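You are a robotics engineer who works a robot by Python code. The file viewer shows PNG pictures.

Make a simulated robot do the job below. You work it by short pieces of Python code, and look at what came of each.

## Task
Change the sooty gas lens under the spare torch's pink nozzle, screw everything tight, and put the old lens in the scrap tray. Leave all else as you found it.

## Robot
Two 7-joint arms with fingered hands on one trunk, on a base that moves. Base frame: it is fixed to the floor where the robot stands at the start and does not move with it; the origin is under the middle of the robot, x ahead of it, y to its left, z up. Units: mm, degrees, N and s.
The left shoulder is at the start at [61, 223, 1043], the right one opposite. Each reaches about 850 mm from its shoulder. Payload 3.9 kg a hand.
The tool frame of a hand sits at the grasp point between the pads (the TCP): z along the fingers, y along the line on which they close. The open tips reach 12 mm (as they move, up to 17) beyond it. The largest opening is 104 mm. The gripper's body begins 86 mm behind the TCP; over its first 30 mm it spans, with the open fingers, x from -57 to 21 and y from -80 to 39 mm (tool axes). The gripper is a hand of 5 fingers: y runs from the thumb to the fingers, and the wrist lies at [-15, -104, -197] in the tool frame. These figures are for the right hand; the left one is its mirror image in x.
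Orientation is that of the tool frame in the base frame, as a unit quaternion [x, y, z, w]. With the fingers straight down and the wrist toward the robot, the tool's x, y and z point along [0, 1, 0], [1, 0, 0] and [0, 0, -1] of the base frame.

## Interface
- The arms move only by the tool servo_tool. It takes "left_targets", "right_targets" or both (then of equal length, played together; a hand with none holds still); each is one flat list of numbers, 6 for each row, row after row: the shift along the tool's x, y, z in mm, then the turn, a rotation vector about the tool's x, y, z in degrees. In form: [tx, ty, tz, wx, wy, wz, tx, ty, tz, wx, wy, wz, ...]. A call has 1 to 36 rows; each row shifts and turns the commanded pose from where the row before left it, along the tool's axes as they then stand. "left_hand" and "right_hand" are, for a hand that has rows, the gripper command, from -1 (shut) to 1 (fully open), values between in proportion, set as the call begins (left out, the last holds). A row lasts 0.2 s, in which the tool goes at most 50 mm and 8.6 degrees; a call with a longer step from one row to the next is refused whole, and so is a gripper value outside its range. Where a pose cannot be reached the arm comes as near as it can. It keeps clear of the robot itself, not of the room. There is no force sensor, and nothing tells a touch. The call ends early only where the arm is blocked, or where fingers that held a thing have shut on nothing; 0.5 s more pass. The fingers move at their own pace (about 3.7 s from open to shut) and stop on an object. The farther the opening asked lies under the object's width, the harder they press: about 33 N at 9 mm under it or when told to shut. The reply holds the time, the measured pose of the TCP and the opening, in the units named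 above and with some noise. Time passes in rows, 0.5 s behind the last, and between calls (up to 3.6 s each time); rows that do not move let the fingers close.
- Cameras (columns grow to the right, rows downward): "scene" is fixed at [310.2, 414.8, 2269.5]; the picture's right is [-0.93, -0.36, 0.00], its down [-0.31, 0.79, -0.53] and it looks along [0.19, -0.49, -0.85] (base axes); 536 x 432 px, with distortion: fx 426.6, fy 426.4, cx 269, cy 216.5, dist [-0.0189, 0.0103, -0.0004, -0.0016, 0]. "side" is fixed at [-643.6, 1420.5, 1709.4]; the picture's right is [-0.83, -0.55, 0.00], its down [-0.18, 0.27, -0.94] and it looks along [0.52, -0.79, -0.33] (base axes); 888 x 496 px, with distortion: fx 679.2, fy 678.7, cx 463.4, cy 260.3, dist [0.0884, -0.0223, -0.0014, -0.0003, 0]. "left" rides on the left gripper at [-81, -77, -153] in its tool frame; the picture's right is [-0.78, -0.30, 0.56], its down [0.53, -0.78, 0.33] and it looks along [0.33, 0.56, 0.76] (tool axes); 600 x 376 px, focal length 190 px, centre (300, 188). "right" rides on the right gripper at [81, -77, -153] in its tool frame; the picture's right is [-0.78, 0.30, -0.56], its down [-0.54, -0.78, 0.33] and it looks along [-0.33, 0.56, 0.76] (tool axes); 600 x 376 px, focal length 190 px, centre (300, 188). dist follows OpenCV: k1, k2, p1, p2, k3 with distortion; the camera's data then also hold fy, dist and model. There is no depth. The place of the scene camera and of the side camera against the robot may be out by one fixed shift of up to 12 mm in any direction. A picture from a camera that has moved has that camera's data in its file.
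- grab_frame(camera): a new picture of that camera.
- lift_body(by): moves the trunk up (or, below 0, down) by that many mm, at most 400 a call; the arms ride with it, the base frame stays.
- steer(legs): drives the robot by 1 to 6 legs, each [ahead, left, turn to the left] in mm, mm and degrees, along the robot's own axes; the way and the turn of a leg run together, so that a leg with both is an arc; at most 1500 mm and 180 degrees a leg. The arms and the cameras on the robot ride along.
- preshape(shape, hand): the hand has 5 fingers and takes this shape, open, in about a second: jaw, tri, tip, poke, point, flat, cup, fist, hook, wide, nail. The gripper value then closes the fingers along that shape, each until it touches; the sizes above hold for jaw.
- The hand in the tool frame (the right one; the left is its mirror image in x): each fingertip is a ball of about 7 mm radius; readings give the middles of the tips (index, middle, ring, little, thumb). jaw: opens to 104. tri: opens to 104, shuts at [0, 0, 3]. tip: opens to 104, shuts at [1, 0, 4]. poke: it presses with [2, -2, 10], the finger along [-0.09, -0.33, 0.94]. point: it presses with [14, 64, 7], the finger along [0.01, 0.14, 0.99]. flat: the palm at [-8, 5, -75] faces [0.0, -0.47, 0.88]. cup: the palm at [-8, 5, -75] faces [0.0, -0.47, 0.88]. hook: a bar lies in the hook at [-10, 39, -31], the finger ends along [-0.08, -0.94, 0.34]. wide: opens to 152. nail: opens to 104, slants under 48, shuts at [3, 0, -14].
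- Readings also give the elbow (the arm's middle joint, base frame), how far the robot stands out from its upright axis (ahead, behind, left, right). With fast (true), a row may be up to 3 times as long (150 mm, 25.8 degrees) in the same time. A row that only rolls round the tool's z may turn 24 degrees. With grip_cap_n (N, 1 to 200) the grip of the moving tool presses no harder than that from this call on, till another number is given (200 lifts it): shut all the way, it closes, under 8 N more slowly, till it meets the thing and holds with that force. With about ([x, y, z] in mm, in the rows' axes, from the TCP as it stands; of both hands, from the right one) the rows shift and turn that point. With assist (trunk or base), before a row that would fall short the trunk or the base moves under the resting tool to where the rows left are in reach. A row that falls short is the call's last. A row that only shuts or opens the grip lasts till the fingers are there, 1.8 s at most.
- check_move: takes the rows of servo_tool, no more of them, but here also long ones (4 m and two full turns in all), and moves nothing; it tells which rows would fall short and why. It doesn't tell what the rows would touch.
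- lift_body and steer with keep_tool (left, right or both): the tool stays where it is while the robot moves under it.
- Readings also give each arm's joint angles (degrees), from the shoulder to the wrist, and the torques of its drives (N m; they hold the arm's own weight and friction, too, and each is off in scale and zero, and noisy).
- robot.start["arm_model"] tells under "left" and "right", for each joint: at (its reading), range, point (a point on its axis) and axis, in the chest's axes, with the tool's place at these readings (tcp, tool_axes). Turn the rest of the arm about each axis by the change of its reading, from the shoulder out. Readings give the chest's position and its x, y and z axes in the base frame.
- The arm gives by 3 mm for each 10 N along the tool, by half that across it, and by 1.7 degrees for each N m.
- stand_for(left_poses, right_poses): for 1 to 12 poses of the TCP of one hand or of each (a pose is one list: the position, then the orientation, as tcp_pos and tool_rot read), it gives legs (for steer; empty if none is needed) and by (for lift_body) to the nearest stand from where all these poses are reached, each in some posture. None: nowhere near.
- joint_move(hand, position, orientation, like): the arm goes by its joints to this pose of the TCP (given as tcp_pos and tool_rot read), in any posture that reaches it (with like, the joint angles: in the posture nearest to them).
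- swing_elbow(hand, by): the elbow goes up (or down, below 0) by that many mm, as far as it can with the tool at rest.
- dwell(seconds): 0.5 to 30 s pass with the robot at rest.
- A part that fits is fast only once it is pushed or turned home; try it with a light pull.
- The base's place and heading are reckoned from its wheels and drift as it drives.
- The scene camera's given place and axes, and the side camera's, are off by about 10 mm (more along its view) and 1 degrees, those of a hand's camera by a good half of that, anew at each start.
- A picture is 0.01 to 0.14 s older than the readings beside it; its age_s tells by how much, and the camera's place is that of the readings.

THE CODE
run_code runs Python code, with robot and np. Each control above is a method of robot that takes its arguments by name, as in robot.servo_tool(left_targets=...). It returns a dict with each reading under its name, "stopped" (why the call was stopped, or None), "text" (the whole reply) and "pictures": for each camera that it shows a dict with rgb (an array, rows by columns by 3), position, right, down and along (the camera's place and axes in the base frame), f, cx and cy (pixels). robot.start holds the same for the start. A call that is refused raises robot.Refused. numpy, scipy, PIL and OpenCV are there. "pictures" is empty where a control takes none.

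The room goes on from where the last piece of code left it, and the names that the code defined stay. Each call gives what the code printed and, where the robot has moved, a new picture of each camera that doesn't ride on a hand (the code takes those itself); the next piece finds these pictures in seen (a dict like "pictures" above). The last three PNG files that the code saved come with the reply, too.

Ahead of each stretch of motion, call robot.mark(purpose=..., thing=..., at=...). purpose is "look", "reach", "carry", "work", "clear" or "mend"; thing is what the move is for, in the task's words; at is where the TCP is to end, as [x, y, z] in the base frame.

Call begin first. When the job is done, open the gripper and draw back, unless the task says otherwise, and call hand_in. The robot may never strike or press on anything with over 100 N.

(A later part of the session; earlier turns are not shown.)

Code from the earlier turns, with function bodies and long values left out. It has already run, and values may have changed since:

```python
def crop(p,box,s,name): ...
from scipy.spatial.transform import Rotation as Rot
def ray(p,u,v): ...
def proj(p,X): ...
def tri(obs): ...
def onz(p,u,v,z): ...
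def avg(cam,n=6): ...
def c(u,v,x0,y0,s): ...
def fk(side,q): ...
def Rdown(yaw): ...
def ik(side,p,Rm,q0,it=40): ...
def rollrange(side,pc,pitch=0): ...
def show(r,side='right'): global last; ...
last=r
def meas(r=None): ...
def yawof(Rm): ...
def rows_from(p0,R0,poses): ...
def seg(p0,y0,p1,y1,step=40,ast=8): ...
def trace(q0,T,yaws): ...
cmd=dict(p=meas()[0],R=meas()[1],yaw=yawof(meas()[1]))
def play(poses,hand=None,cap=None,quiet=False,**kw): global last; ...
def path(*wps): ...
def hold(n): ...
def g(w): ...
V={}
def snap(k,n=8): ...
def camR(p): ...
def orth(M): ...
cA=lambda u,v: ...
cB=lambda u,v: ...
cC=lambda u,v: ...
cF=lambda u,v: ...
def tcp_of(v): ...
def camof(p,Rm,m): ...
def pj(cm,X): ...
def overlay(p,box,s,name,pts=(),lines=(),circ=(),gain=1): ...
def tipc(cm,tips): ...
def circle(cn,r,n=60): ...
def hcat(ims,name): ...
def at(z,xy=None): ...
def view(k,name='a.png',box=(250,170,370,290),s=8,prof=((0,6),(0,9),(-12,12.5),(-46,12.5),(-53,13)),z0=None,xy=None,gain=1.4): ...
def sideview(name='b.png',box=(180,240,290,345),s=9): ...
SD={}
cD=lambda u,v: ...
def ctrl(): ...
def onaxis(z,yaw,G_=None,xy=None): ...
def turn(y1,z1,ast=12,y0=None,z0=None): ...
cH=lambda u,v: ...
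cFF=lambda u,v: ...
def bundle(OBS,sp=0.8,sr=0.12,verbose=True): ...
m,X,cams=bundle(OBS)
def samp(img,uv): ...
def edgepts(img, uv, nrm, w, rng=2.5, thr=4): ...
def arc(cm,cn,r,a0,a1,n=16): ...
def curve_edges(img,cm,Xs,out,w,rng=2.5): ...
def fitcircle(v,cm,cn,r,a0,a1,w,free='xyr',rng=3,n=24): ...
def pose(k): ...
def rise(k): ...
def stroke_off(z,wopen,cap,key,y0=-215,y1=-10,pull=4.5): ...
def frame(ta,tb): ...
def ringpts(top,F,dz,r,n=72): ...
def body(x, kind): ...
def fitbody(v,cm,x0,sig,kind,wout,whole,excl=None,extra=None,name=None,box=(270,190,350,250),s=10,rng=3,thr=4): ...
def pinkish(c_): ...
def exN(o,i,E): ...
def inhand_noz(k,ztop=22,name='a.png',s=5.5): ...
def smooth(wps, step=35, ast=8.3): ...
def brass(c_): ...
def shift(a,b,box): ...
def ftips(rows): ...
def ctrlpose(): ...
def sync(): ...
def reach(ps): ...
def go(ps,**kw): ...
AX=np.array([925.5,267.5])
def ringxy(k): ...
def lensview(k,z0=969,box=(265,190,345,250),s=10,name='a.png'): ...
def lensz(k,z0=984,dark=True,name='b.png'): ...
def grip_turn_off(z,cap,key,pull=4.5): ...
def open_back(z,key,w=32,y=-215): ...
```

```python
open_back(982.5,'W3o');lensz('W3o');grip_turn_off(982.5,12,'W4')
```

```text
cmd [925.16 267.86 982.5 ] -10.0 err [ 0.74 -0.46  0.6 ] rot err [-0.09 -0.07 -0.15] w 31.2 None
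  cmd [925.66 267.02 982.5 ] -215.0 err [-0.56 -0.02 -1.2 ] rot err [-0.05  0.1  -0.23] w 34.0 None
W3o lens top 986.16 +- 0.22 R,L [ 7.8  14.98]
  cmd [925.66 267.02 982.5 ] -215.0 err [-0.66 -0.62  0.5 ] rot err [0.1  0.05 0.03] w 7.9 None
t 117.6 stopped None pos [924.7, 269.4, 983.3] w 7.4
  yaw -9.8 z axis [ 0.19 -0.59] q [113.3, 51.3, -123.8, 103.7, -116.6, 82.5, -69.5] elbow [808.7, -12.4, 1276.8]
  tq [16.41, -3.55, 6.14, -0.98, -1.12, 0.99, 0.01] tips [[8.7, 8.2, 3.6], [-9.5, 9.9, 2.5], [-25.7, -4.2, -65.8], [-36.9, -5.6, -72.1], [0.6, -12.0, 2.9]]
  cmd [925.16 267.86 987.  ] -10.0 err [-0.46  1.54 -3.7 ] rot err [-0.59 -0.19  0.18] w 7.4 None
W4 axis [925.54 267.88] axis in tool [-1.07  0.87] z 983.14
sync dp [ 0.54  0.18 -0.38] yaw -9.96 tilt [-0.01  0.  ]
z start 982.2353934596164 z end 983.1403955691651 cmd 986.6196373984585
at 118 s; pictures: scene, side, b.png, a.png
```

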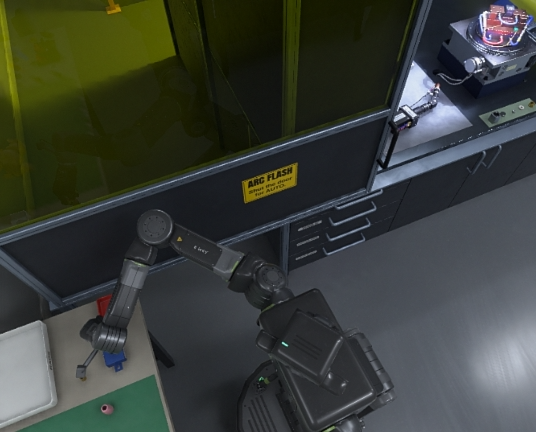

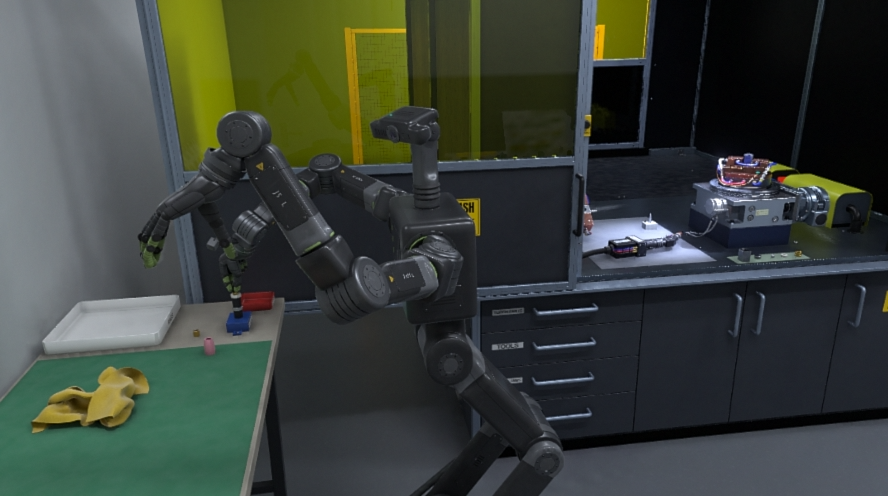

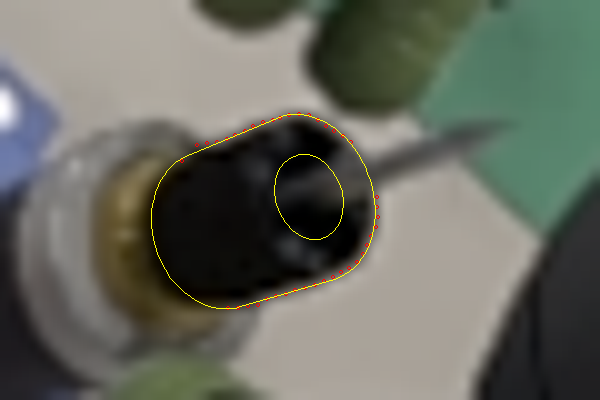

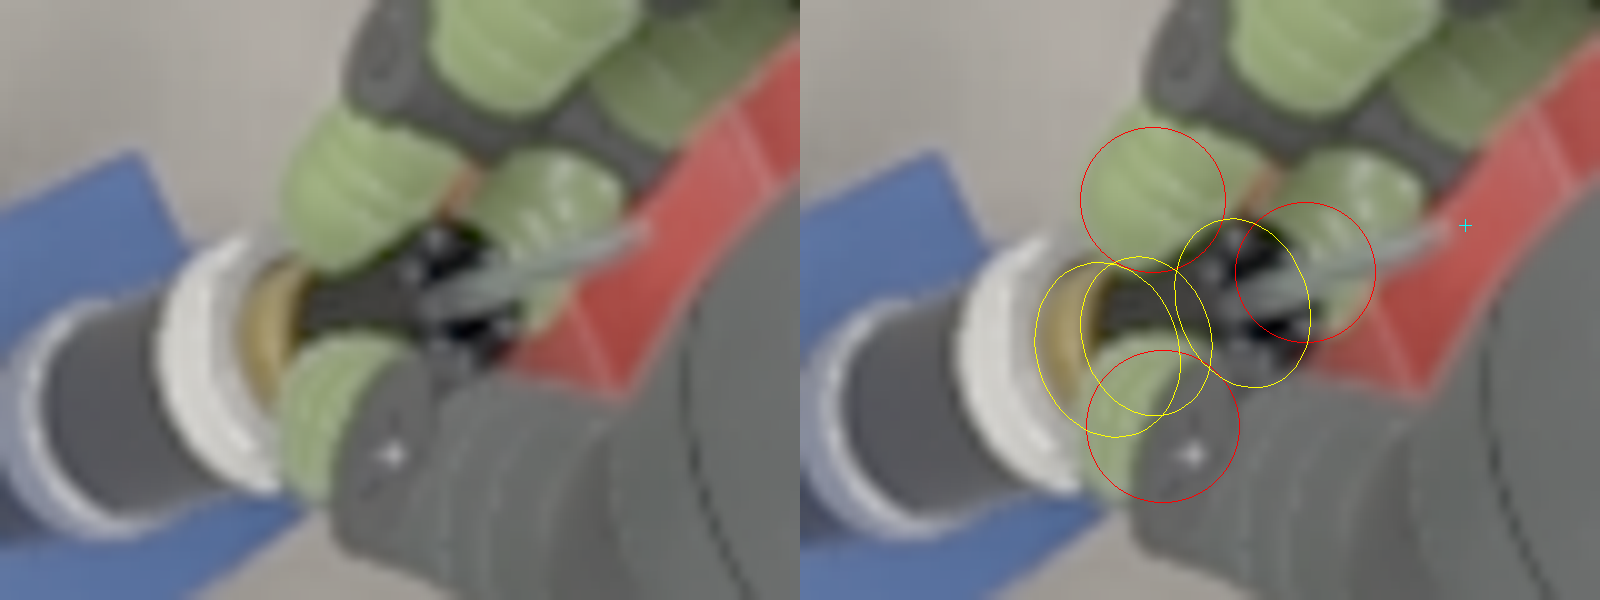

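```python
open_back(983,'W4o');lensz('W4o');grip_turn_off(983,12,'W5')
```

```text
cmd [925.16 267.86 983.  ] -10.0 err [-0.66  0.34 -0.1 ] rot err [-0.07  0.09  0.06] w 31.8 None
  cmd [925.66 267.02 983.  ] -215.0 err [-0.96  1.98  1.7 ] rot err [-0.15  0.05 -0.23] w 31.8 None
W4o lens top 987.11 +- 0.2 R,L [ 7.85 15.03]
  cmd [925.66 267.02 983.  ] -215.0 err [-0.56 -0.52  1.2 ] rot err [-0.05  0.1  -0.23] w 6.6 None
t 127.2 stopped None pos [924.9, 267.5, 984.9] w 7.5
  yaw -10.1 z axis [ 0.29 -0.35] q [114.0, 51.0, -124.4, 103.7, -116.1, 82.3, -69.2] elbow [810.9, -18.4, 1278.4]
  tq [17.5, -3.82, 7.26, -0.32, -0.72, 0.61, -0.03] tips [[9.5, 7.0, 3.8], [-9.3, 10.0, 3.9], [-24.3, -3.8, -66.0], [-37.3, -5.7, -71.4], [-1.1, -13.2, 2.6]]
  cmd [925.16 267.86 987.5 ] -10.0 err [-0.26 -0.36 -2.6 ] rot err [-0.35 -0.29 -0.14] w 7.5 None
W5 axis [925.52 266.75] axis in tool [-1.14  0.76] z 984.59
sync dp [-0.27 -0.15  0.48] yaw -9.98 tilt [ 0.   -0.01]
z start 983.2172340776433 z end 984.590155728403 cmd 987.9784859421798
at 127 s; pictures: scene, side, b.png, a.png
```

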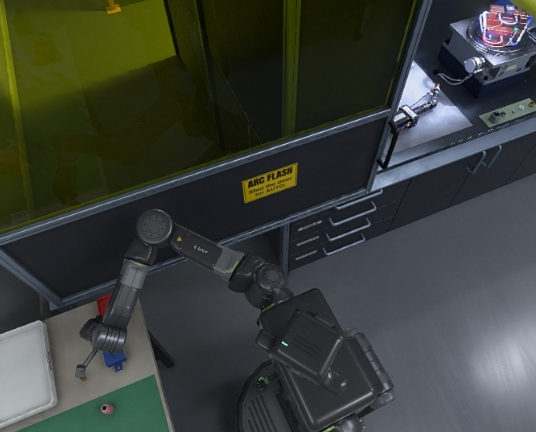

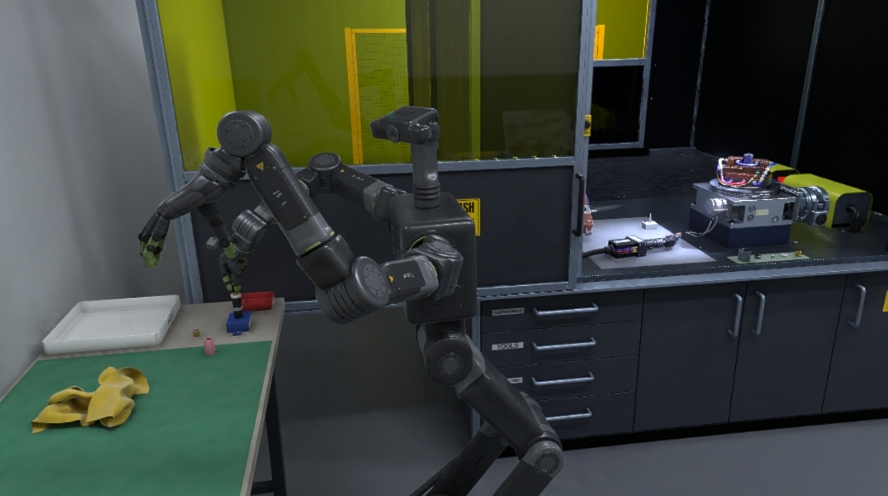

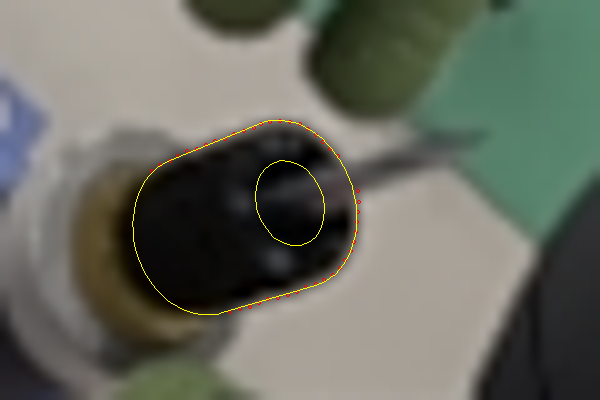

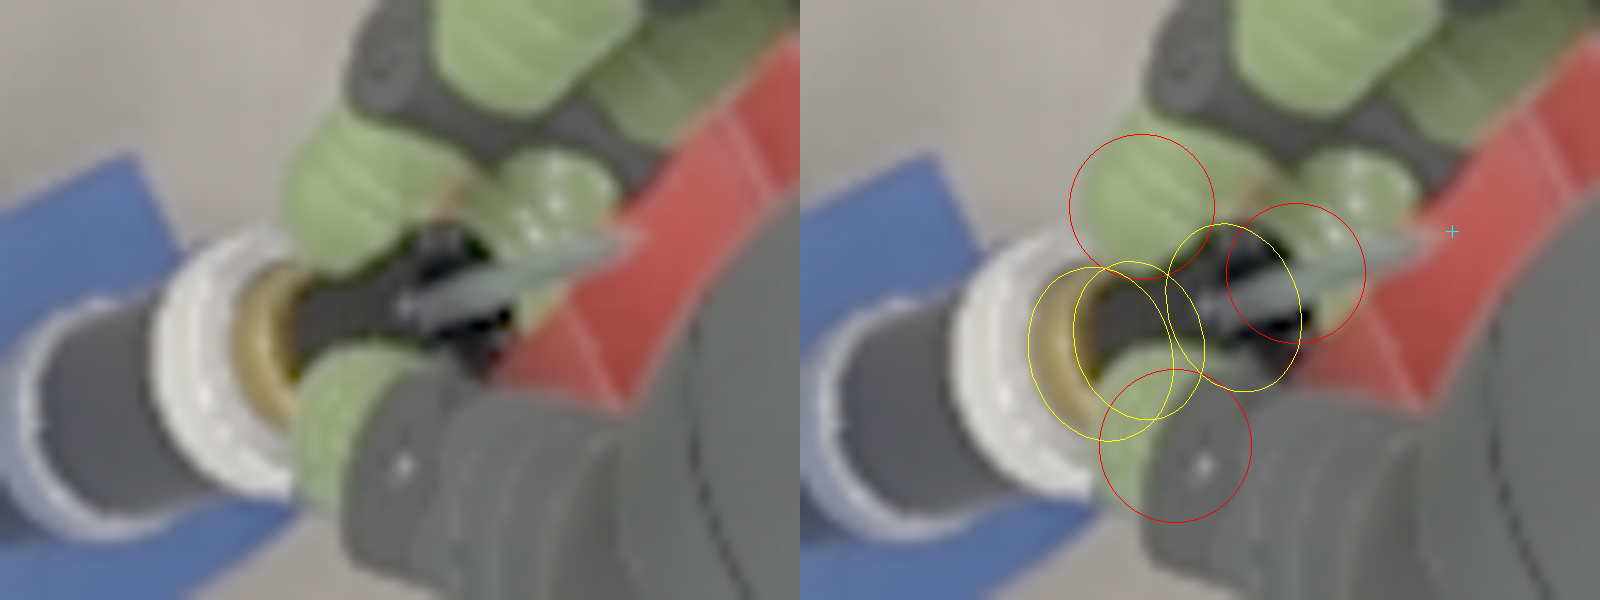

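```python
open_back(984,'W5o');lensz('W5o');grip_turn_off(984,10,'W6',pull=5)
```

```text
cmd [925.16 267.86 984.  ] -10.0 err [-1.06  0.94  0.3 ] rot err [-0.01 -0.16  0.  ] w 31.2 None
  cmd [925.66 267.02 984.  ] -215.0 err [ 0.24  0.38 -1.8 ] rot err [-0.1  -0.05 -0.23] w 33.9 None
W5o lens top 987.38 +- 0.2 R,L [ 7.81 14.99]
  cmd [925.66 267.02 984.  ] -215.0 err [ 0.04 -0.02 -1.9 ] rot err [ 0.05 -0.1   0.03] w 8.8 None
Traceback (most recent call last):
  File "code46", line 2, in <module>
    open_back(984,'W5o');lensz('W5o');grip_turn_off(984,10,'W6',pull=5)
                                      ~~~~~~~~~~~~~^^^^^^^^^^^^^^^^^^^^
  File "code42", line 4, in grip_turn_off
    r=go(turn(-40,z+1,17.5)+turn(-10,z+pull,15,y0=-40,z0=z+1));snap(key);lensview(key);sync()
  File "code37", line 14, in go
    return play(ps,**kw)
  File "code8", line 10, in play
    r=robot.servo_tool(**a)
Refused: row 11 steps farther than a row can; nothing moved
at 134 s; pictures: scene, side, b.png
```

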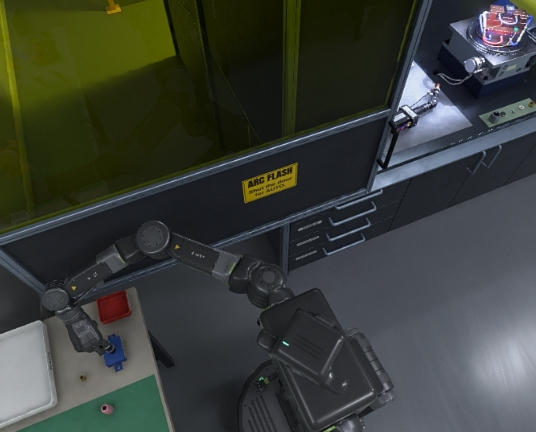

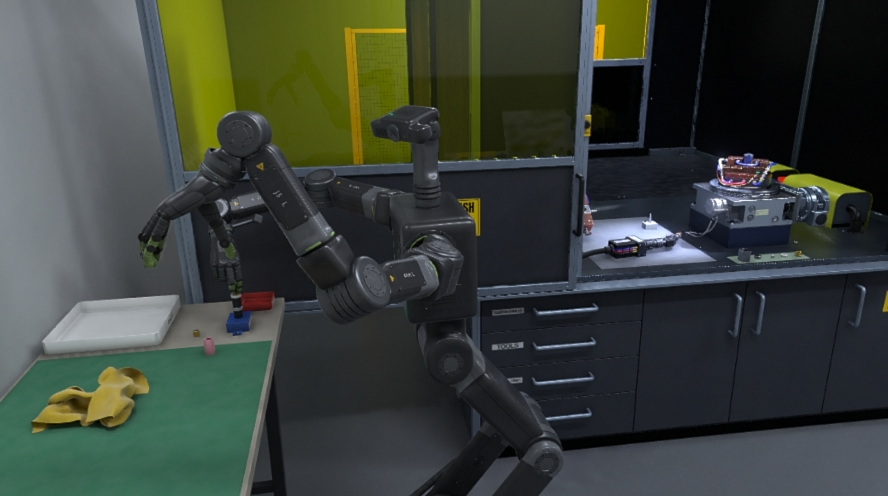

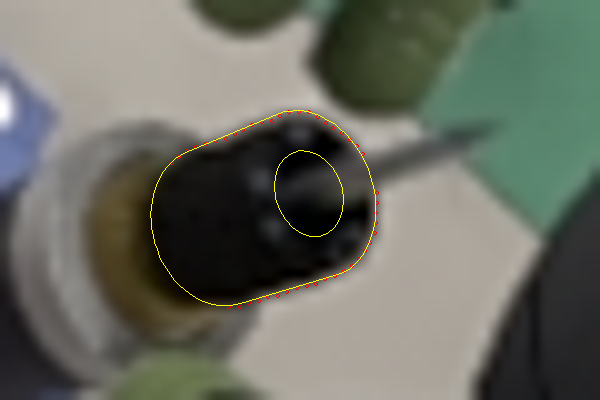

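```python
z=984;key='W6'
r=go(turn(-40,z+1,17.5)+turn(-10,z+4.5,15,y0=-40,z0=z+1));snap(key);lensview(key);sync()
print('z start',pose(key+'0')[0][2],'z end',pose(key)[0][2],'cmd',cmd['p'][2])
```

```text
t 137.2 stopped None pos [924.2, 267.8, 988.3] w 8.7
  yaw -10.0 z axis [0.09 0.07] q [114.4, 51.3, -124.7, 103.8, -116.1, 82.0, -69.4] elbow [805.2, -18.5, 1279.9]
  tq [14.21, -2.85, 5.91, -0.86, -0.74, 0.28, 0.11] tips [[7.7, 8.4, 4.1], [-8.8, 10.1, 4.5], [-25.0, -5.3, -65.3], [-37.1, -6.2, -71.6], [-1.1, -12.7, 3.9]]
  cmd [925.16 267.86 988.5 ] -10.0 err [-0.96 -0.06 -0.2 ] rot err [ 0.07 -0.09  0.02] w 8.7 None
W6 axis [925.88 267.65] axis in tool [0.06 0.7 ] z 988.28
sync dp [ 0.2   0.8  -0.38] yaw -10.0 tilt [0.01 0.  ]
z start 981.4147806556978 z end 988.2754168813266 cmd 988.1204198637791
at 137 s; pictures: scene, side, a.png
```

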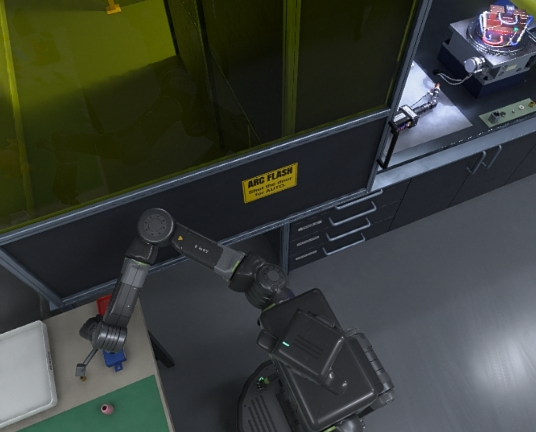

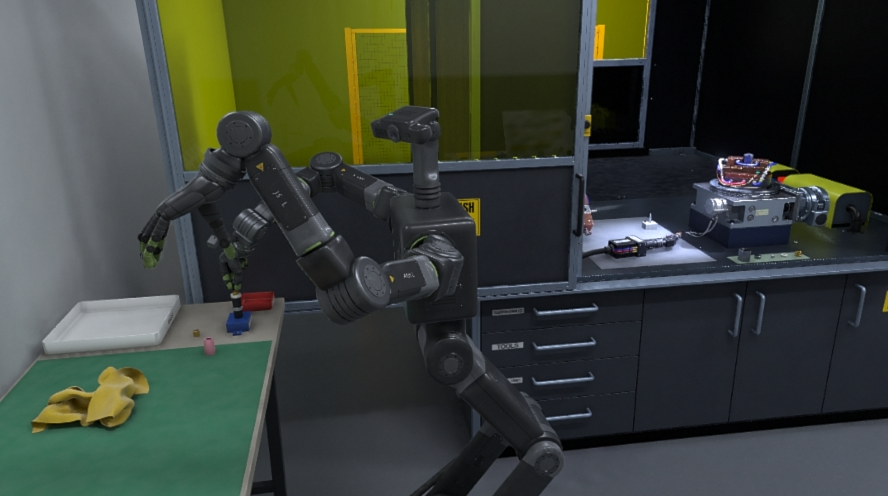

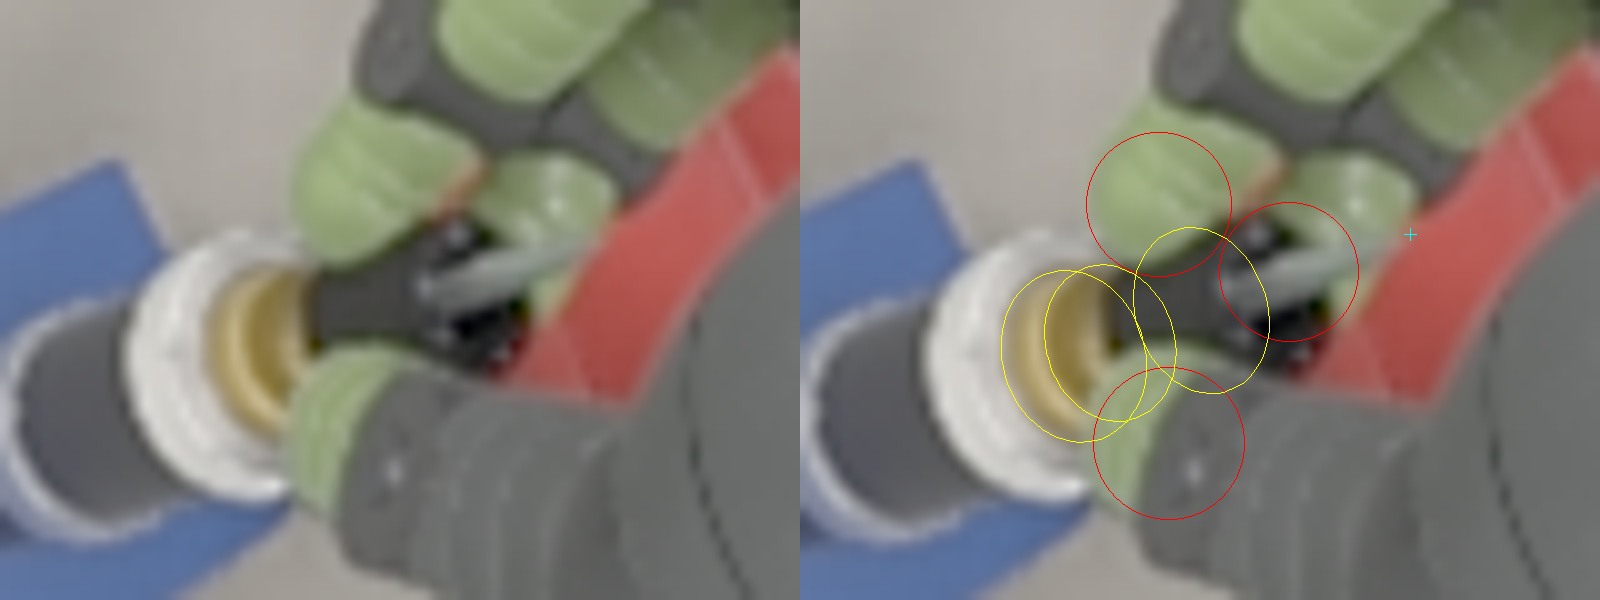

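```python
robot.mark(purpose='carry',thing='old gas lens',at=[1000,140,876])
r=go(path((onaxis(1040,-10),-10,6.5)));snap('X');lensview('X',box=(250,190,340,250),s=9);sync()
tr={'a':{'B':cF(428,452),'C':cF(398,800),'F':cFF(325,270)},'b':{'B':cF(560,395),'C':cF(333,624)},'c':{'B':cF(497,303),'C':cF(32,738)}}
TR={k:tri([(cams[v],*uv) for v,uv in o.items()]) for k,o in tr.items()};print(TR)
zr=TR['a'][0][2];cs=[onz(cams['B'],*cF(*uv),zr) for uv in((428,452),(560,395),(497,303),(352,337))];print(np.array(cs),np.mean(cs,0))
# wall: the sign and the door's lower rail
lv=np.array([-0.7115,0.7027,0]);nv=np.array([0.7027,0.7115,0])
print([(q@nv,q@lv) for q in cs],AX@lv[:2])
cO=camof(*pose('O'),m);cQ=camof(*pose('Q'),m)
w=tri([(cams['A'],*cF(672,298)),(cO,*cF(756,375)),(cQ,*cF(985,308))]);print(w,w[0]@lv)
w=tri([(cams['A'],*cF(672,298)),(cO,*cF(756,375))]);print(w,w[0]@lv)
crop(V['X'],(0,0,600,376),2.5,'b.png')
```

```text
t 139.1 stopped None pos [925.2, 266.4, 1040.1] w 8.4
  yaw -10.0 z axis [0.09 0.07] q [119.5, 52.2, -121.9, 103.8, -111.9, 86.5, -74.2] elbow [799.7, -26.8, 1298.5]
  tq [14.88, -3.83, 6.44, -1.08, -0.68, 0.3, 0.01] tips [[7.7, 8.4, 4.1], [-8.8, 10.1, 4.5], [-25.0, -5.3, -65.3], [-37.1, -6.2, -71.6], [-1.1, -12.7, 3.9]]
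  cmd [ 925.16  267.86 1040.  ] -10.0 err [ 0.04 -1.46  0.1 ] rot err [ 0.07 -0.09  0.02] w 8.4 None
X axis [925.87 267.9 ] axis in tool [1.02 0.44] z 1040.08
sync dp [-0.   -0.2   0.12] yaw -10.0 tilt [0. 0.]
{'a': (array([1009.34,  197.65,  877.99]), [0.9, 1.6, 1.8]), 'b': (array([941.61, 141.  , 897.03]), [0.8, 0.8]), 'c': (array([996.37,  76.44, 890.02]), [0.3, 0.3])}
[[1009.84  198.41  877.99]
 [ 939.48  129.44  877.99]
 [ 996.26   67.11  877.99]
 [1066.45  132.98  877.99]] [1003.01  131.98  877.99]
[(np.float64(850.7786636248995), np.float64(-579.080148507136)), (np.float64(752.2731816975596), np.float64(-577.4851007408383)), (np.float64(747.8186759986091), np.float64(-661.6851458773316)), (np.float64(844.0059069451024), np.float64(-665.3327011804492))] -470.521
(array([1198.31,  181.3 ,  848.44]), [1.9, 2.1, 2.5]) -725.1992319103682
(array([1203.11,  176.85,  842.05]), [1.5, 1.5]) -731.7399658696652
at 139 s; pictures: scene, side, a.png, b.png
```

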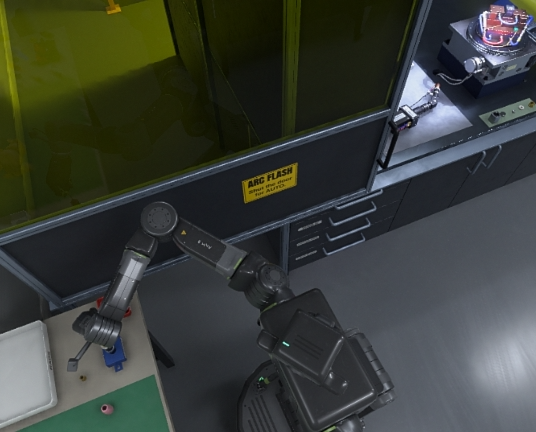

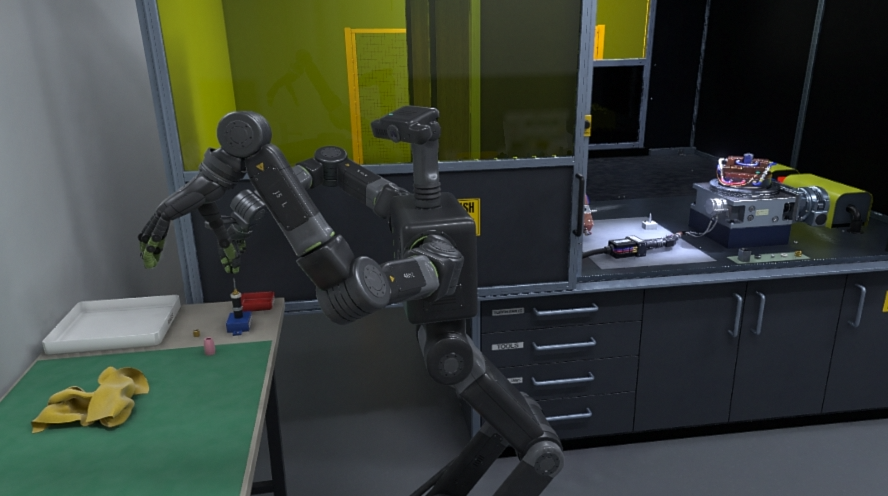

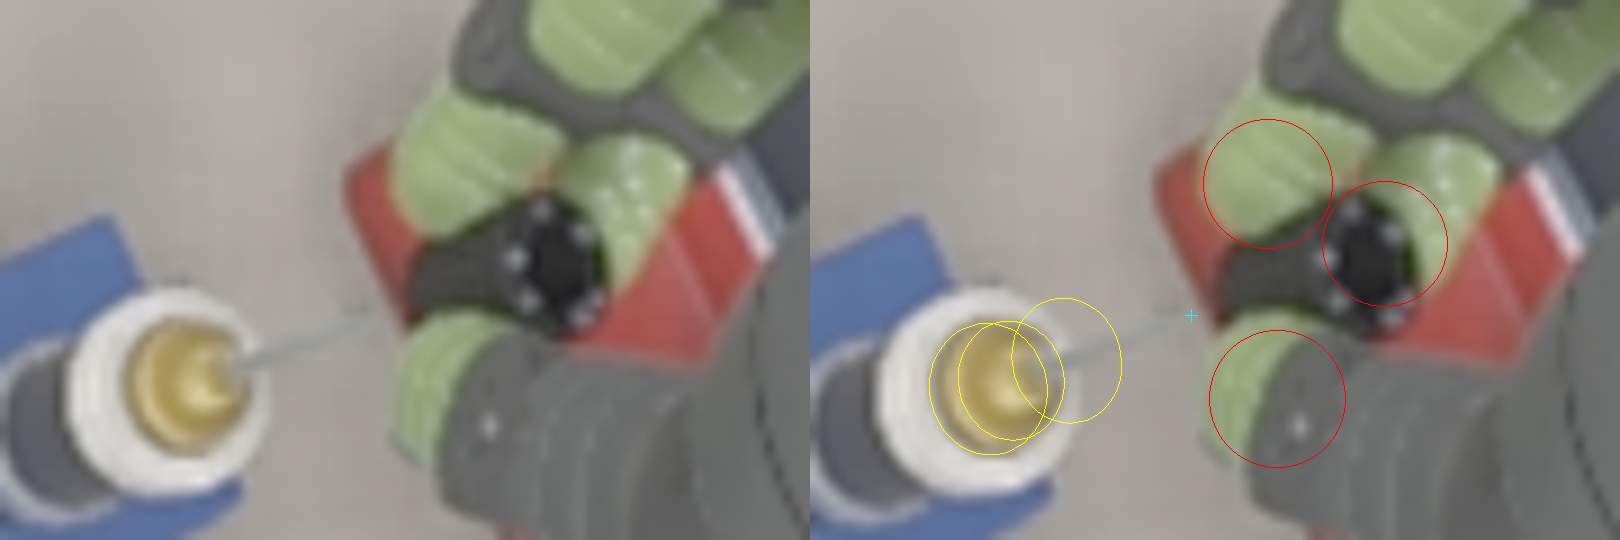

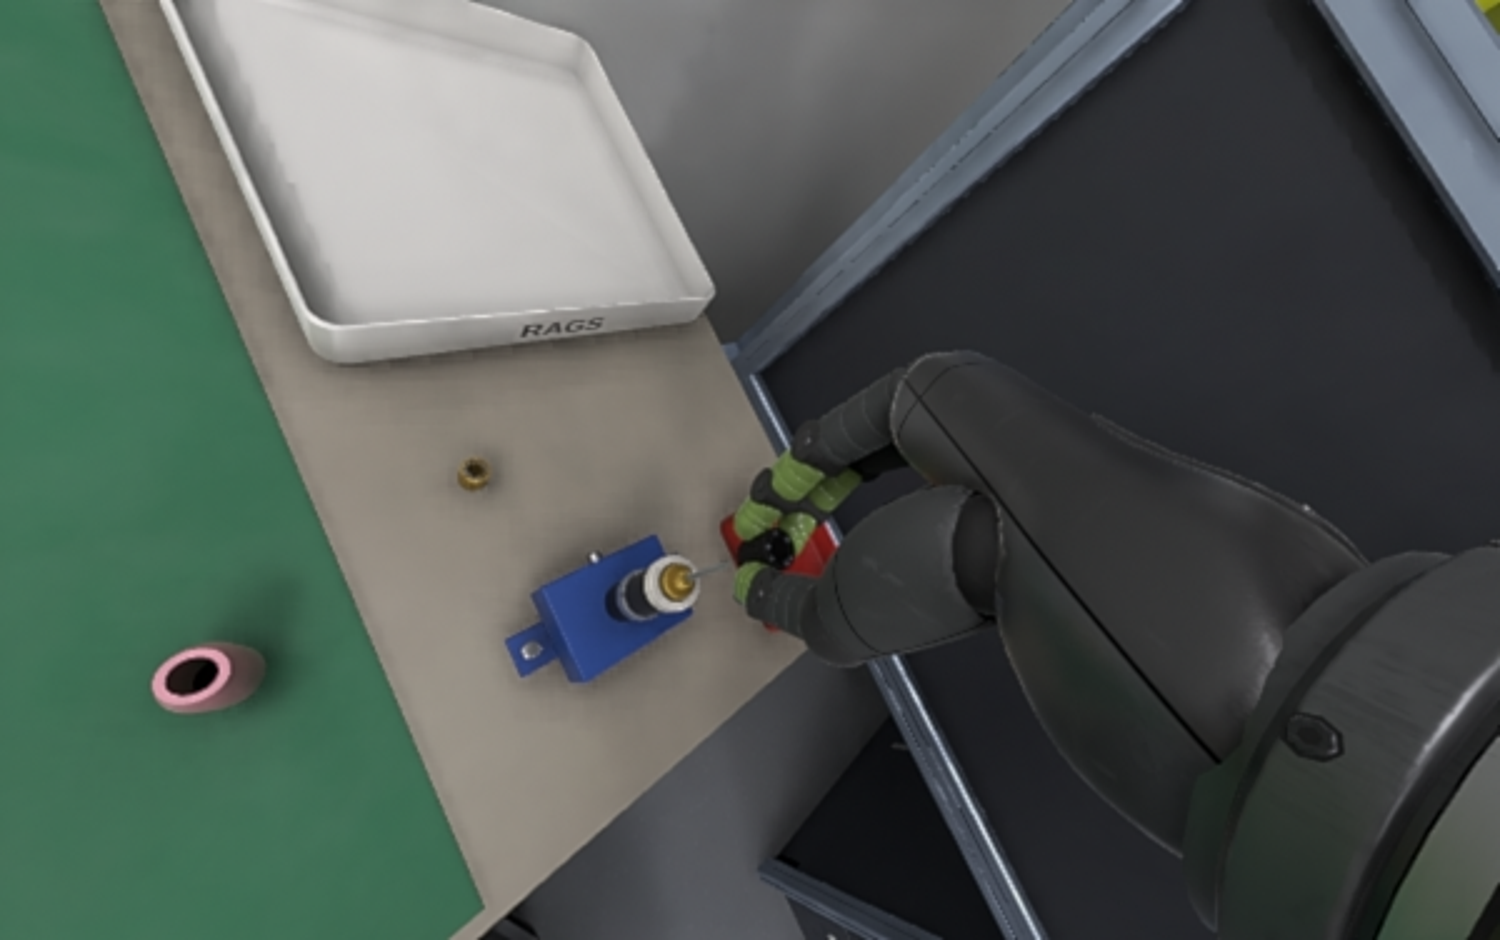

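```python
Cp=np.array([303.3,140,1203.8]);Ca=np.array(last['chest axes'])
def Rtilt(yaw,t): return Rdown(yaw)@Rot.from_euler('x',t,degrees=True).as_matrix()
def segd(a,b,p):
    t=np.clip((p-a)@(b-a)/((b-a)@(b-a)),0,1);return np.linalg.norm(a+t*(b-a)-p)
def clear(p,Rm,q0):
    q,ok=ik('right',Ca@(p-Cp),Ca@Rm,q0,60);pts=fk('right',q)[2]@Ca+Cp;tip=at(1015)
    cam=p+Rm@[82,-78,-148];wr=p+Rm@[-15,-104,-197];fl=p+Rm@[-15,-50,-125]
    hand=np.array([p+Rm@[x,y,z] for x,y,z in((-58,45,-45),(-20,65,-45),(20,65,-45),(-58,30,-100))])
    return q,dict(ok=ok,elbow_wall=round(pts[3]@lv+725-70),hand_wall=round((hand@lv).min()+725),cam_tip=round(min(segd(at(900),tip,cam)-25,segd(cam,p+Rm@[-15,-80,-165],tip)-12)),wrist_tip=round(segd(fl,wr,tip)-55),fore_tip=round(segd(pts[3],wr,tip)-50),ez=round(pts[3][2]))
for tgt in([1000,138,877],[990,128,877]):
  for yaw,t in((-10,0),(0,0),(10,0),(-45,0),(-45,15),(-45,25),(-30,15),(-30,25),(-70,15),(-100,0),(-135,0)):
    q,d=clear(np.array(tgt,float),Rtilt(yaw,t),last['right_joint angles']);print(tgt,yaw,t,d,q.round(0))
print(Rtilt(0,20)@[-15,-104,-197])
```

```text
[1000, 138, 877] -10 0 {'ok': True, 'elbow_wall': 15, 'hand_wall': 40, 'cam_tip': 13, 'wrist_tip': 78, 'fore_tip': 93, 'ez': 1225} [ 106.   68. -133.   98. -131.   62.  -76.]
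[1000, 138, 877] 0 0 {'ok': True, 'elbow_wall': 8, 'hand_wall': 38, 'cam_tip': 24, 'wrist_tip': 90, 'fore_tip': 109, 'ez': 1222} [ 107.   71. -134.   99. -133.   56.  -85.]
[1000, 138, 877] 10 0 {'ok': True, 'elbow_wall': 2, 'hand_wall': 37, 'cam_tip': 40, 'wrist_tip': 101, 'fore_tip': 125, 'ez': 1219} [ 108.   74. -134.   99. -133.   49.  -96.]
[1000, 138, 877] -45 0 {'ok': True, 'elbow_wall': 47, 'hand_wall': 45, 'cam_tip': 55, 'wrist_tip': 31, 'fore_tip': 39, 'ez': 1225} [ 101.   57. -130.   87. -115.   80.  -52.]
[1000, 138, 877] -45 15 {'ok': True, 'elbow_wall': 31, 'hand_wall': 36, 'cam_tip': 93, 'wrist_tip': 74, 'fore_tip': 85, 'ez': 1222} [ 102.   62. -126.   82. -103.   72.  -65.]
[1000, 138, 877] -45 25 {'ok': True, 'elbow_wall': 25, 'hand_wall': 32, 'cam_tip': 121, 'wrist_tip': 102, 'fore_tip': 117, 'ez': 1218} [ 101.   64. -124.   77.  -92.   69.  -75.]
[1000, 138, 877] -30 15 {'ok': True, 'elbow_wall': 25, 'hand_wall': 33, 'cam_tip': 71, 'wrist_tip': 82, 'fore_tip': 94, 'ez': 1224} [ 103.   64. -128.   85. -106.   67.  -78.]
[1000, 138, 877] -30 25 {'ok': True, 'elbow_wall': 24, 'hand_wall': 29, 'cam_tip': 100, 'wrist_tip': 106, 'fore_tip': 121, 'ez': 1220} [ 102.   65. -126.   77.  -92.   65.  -90.]
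[1000, 138, 877] -70 15 {'ok': True, 'elbow_wall': 42, 'hand_wall': 35, 'cam_tip': 109, 'wrist_tip': 66, 'fore_tip': 76, 'ez': 1217} [  99.   59. -123.   76.  -96.   80.  -45.]
[1000, 138, 877] -100 0 {'ok': True, 'elbow_wall': 100, 'hand_wall': 57, 'cam_tip': 80, 'wrist_tip': 37, 'fore_tip': 50, 'ez': 1194} [  92.   44. -121.   54.  -87.   99.  -26.]
[1000, 138, 877] -135 0 {'ok': True, 'elbow_wall': 143, 'hand_wall': 91, 'cam_tip': 126, 'wrist_tip': 75, 'fore_tip': 84, 'ez': 1160} [  84.   34. -121.   23.  -69.  108.  -14.]
[990, 128, 877] -10 0 {'ok': True, 'elbow_wall': 9, 'hand_wall': 41, 'cam_tip': 21, 'wrist_tip': 88, 'fore_tip': 104, 'ez': 1223} [ 107.   70. -134.  101. -132.   63.  -75.]
[990, 128, 877] 0 0 {'ok': True, 'elbow_wall': 3, 'hand_wall': 38, 'cam_tip': 35, 'wrist_tip': 100, 'fore_tip': 120, 'ez': 1220} [ 108.   74. -134.  102. -134.   57.  -85.]
[990, 128, 877] 10 0 {'ok': True, 'elbow_wall': -2, 'hand_wall': 37, 'cam_tip': 53, 'wrist_tip': 109, 'fore_tip': 136, 'ez': 1217} [ 109.   76. -135.  102. -134.   50.  -96.]
[990, 128, 877] -45 0 {'ok': True, 'elbow_wall': 40, 'hand_wall': 45, 'cam_tip': 48, 'wrist_tip': 41, 'fore_tip': 49, 'ez': 1226} [ 102.   59. -130.   91. -116.   81.  -50.]
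[990, 128, 877] -45 15 {'ok': True, 'elbow_wall': 24, 'hand_wall': 36, 'cam_tip': 89, 'wrist_tip': 81, 'fore_tip': 91, 'ez': 1223} [ 103.   64. -127.   86. -104.   73.  -63.]
[990, 128, 877] -45 25 {'ok': True, 'elbow_wall': 18, 'hand_wall': 33, 'cam_tip': 117, 'wrist_tip': 108, 'fore_tip': 122, 'ez': 1219} [ 102.   67. -125.   81.  -94.   69.  -74.]
[990, 128, 877] -30 15 {'ok': True, 'elbow_wall': 18, 'hand_wall': 33, 'cam_tip': 67, 'wrist_tip': 89, 'fore_tip': 101, 'ez': 1224} [ 105.   67. -128.   88. -107.   68.  -76.]
[990, 128, 877] -30 25 {'ok': True, 'elbow_wall': 17, 'hand_wall': 29, 'cam_tip': 96, 'wrist_tip': 111, 'fore_tip': 126, 'ez': 1220} [ 103.   67. -126.   81.  -94.   66.  -89.]
[990, 128, 877] -70 15 {'ok': True, 'elbow_wall': 34, 'hand_wall': 35, 'cam_tip': 113, 'wrist_tip': 71, 'fore_tip': 80, 'ez': 1218} [ 100.   61. -124.   80.  -97.   81.  -44.]
[990, 128, 877] -100 0 {'ok': True, 'elbow_wall': 87, 'hand_wall': 57, 'cam_tip': 78, 'wrist_tip': 35, 'fore_tip': 46, 'ez': 1199} [  93.   46. -122.   60.  -88.   98.  -23.]
[990, 128, 877] -135 0 {'ok': True, 'elbow_wall': 116, 'hand_wall': 91, 'cam_tip': 123, 'wrist_tip': 74, 'fore_tip': 91, 'ez': 1175} [  87.   40. -121.   35.  -69.  105.   -8.]
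[-30.35 -15.   220.69]
at 139 s; pictures: none, as the robot has not moved
```

```python
TP=np.array([997.,134.])
ps=smooth([([965,195,1040],-70),(at(1010,TP),-120),(at(915,TP),-120)],30)+seg(at(915,TP),-120,at(890,TP),-120,13)
q=last['right_joint angles']
for p,Rm in ps[::3]+ps[-1:]:
    q,d=clear(p,Rm,q);print(p,d)
robot.mark(purpose='carry',thing='old gas lens',at=[997,134,876])
r=go(ps);snap('Y');sync()
cm=camof(*pose('Y'),m)
overlay(V['Y'],(180,150,420,340),6,'a.png',pts=[pj(cm,at(863,TP))],gain=1.5);SD['Y']=sideview(box=(200,230,310,335))
```

```text
[ 930.6   257.95 1040.12] {'ok': True, 'elbow_wall': 69, 'hand_wall': 177, 'cam_tip': 176, 'wrist_tip': 103, 'fore_tip': 193, 'ez': 1296}
[ 946.74  228.73 1040.09] {'ok': True, 'elbow_wall': 79, 'hand_wall': 146, 'cam_tip': 164, 'wrist_tip': 98, 'fore_tip': 183, 'ez': 1295}
[ 962.63  199.41 1040.01] {'ok': True, 'elbow_wall': 86, 'hand_wall': 112, 'cam_tip': 169, 'wrist_tip': 98, 'fore_tip': 174, 'ez': 1288}
[ 978.22  169.99 1036.26] {'ok': True, 'elbow_wall': 103, 'hand_wall': 89, 'cam_tip': 179, 'wrist_tip': 103, 'fore_tip': 172, 'ez': 1302}
[ 993.62  140.5  1022.33] {'ok': True, 'elbow_wall': 105, 'hand_wall': 76, 'cam_tip': 187, 'wrist_tip': 115, 'fore_tip': 178, 'ez': 1278}
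[997.  134.  944.1] {'ok': True, 'elbow_wall': 109, 'hand_wall': 74, 'cam_tip': 136, 'wrist_tip': 74, 'fore_tip': 120, 'ez': 1235}
[997. 134. 890.] {'ok': True, 'elbow_wall': 119, 'hand_wall': 74, 'cam_tip': 109, 'wrist_tip': 61, 'fore_tip': 83, 'ez': 1203}
[997. 134. 890.] {'ok': True, 'elbow_wall': 119, 'hand_wall': 74, 'cam_tip': 109, 'wrist_tip': 61, 'fore_tip': 83, 'ez': 1203}
t 143.8 stopped None pos [998.4, 132.6, 892.7] w 8.4
  yaw -119.8 z axis [-0.14 -0.08] q [91.9, 41.0, -124.0, 43.4, -74.7, 103.6, -17.0] elbow [815.0, 51.8, 1193.3]
  tq [16.91, -0.31, 3.41, -2.09, -0.2, 0.71, 0.05] tips [[8.7, 9.4, 3.6], [-9.2, 9.5, 3.0], [-25.0, -5.3, -65.3], [-37.1, -6.2, -71.6], [-1.1, -12.7, 3.9]]
  cmd [997. 134. 890.] -120.0 err [ 1.4 -1.4  2.7] rot err [-0.08  0.14  0.2 ] w 8.4 None
sync dp [-0.09 -0.67 -0.08] yaw -119.95 tilt [-0.    0.01]
at 144 s; pictures: scene, side, a.png, b.png
```

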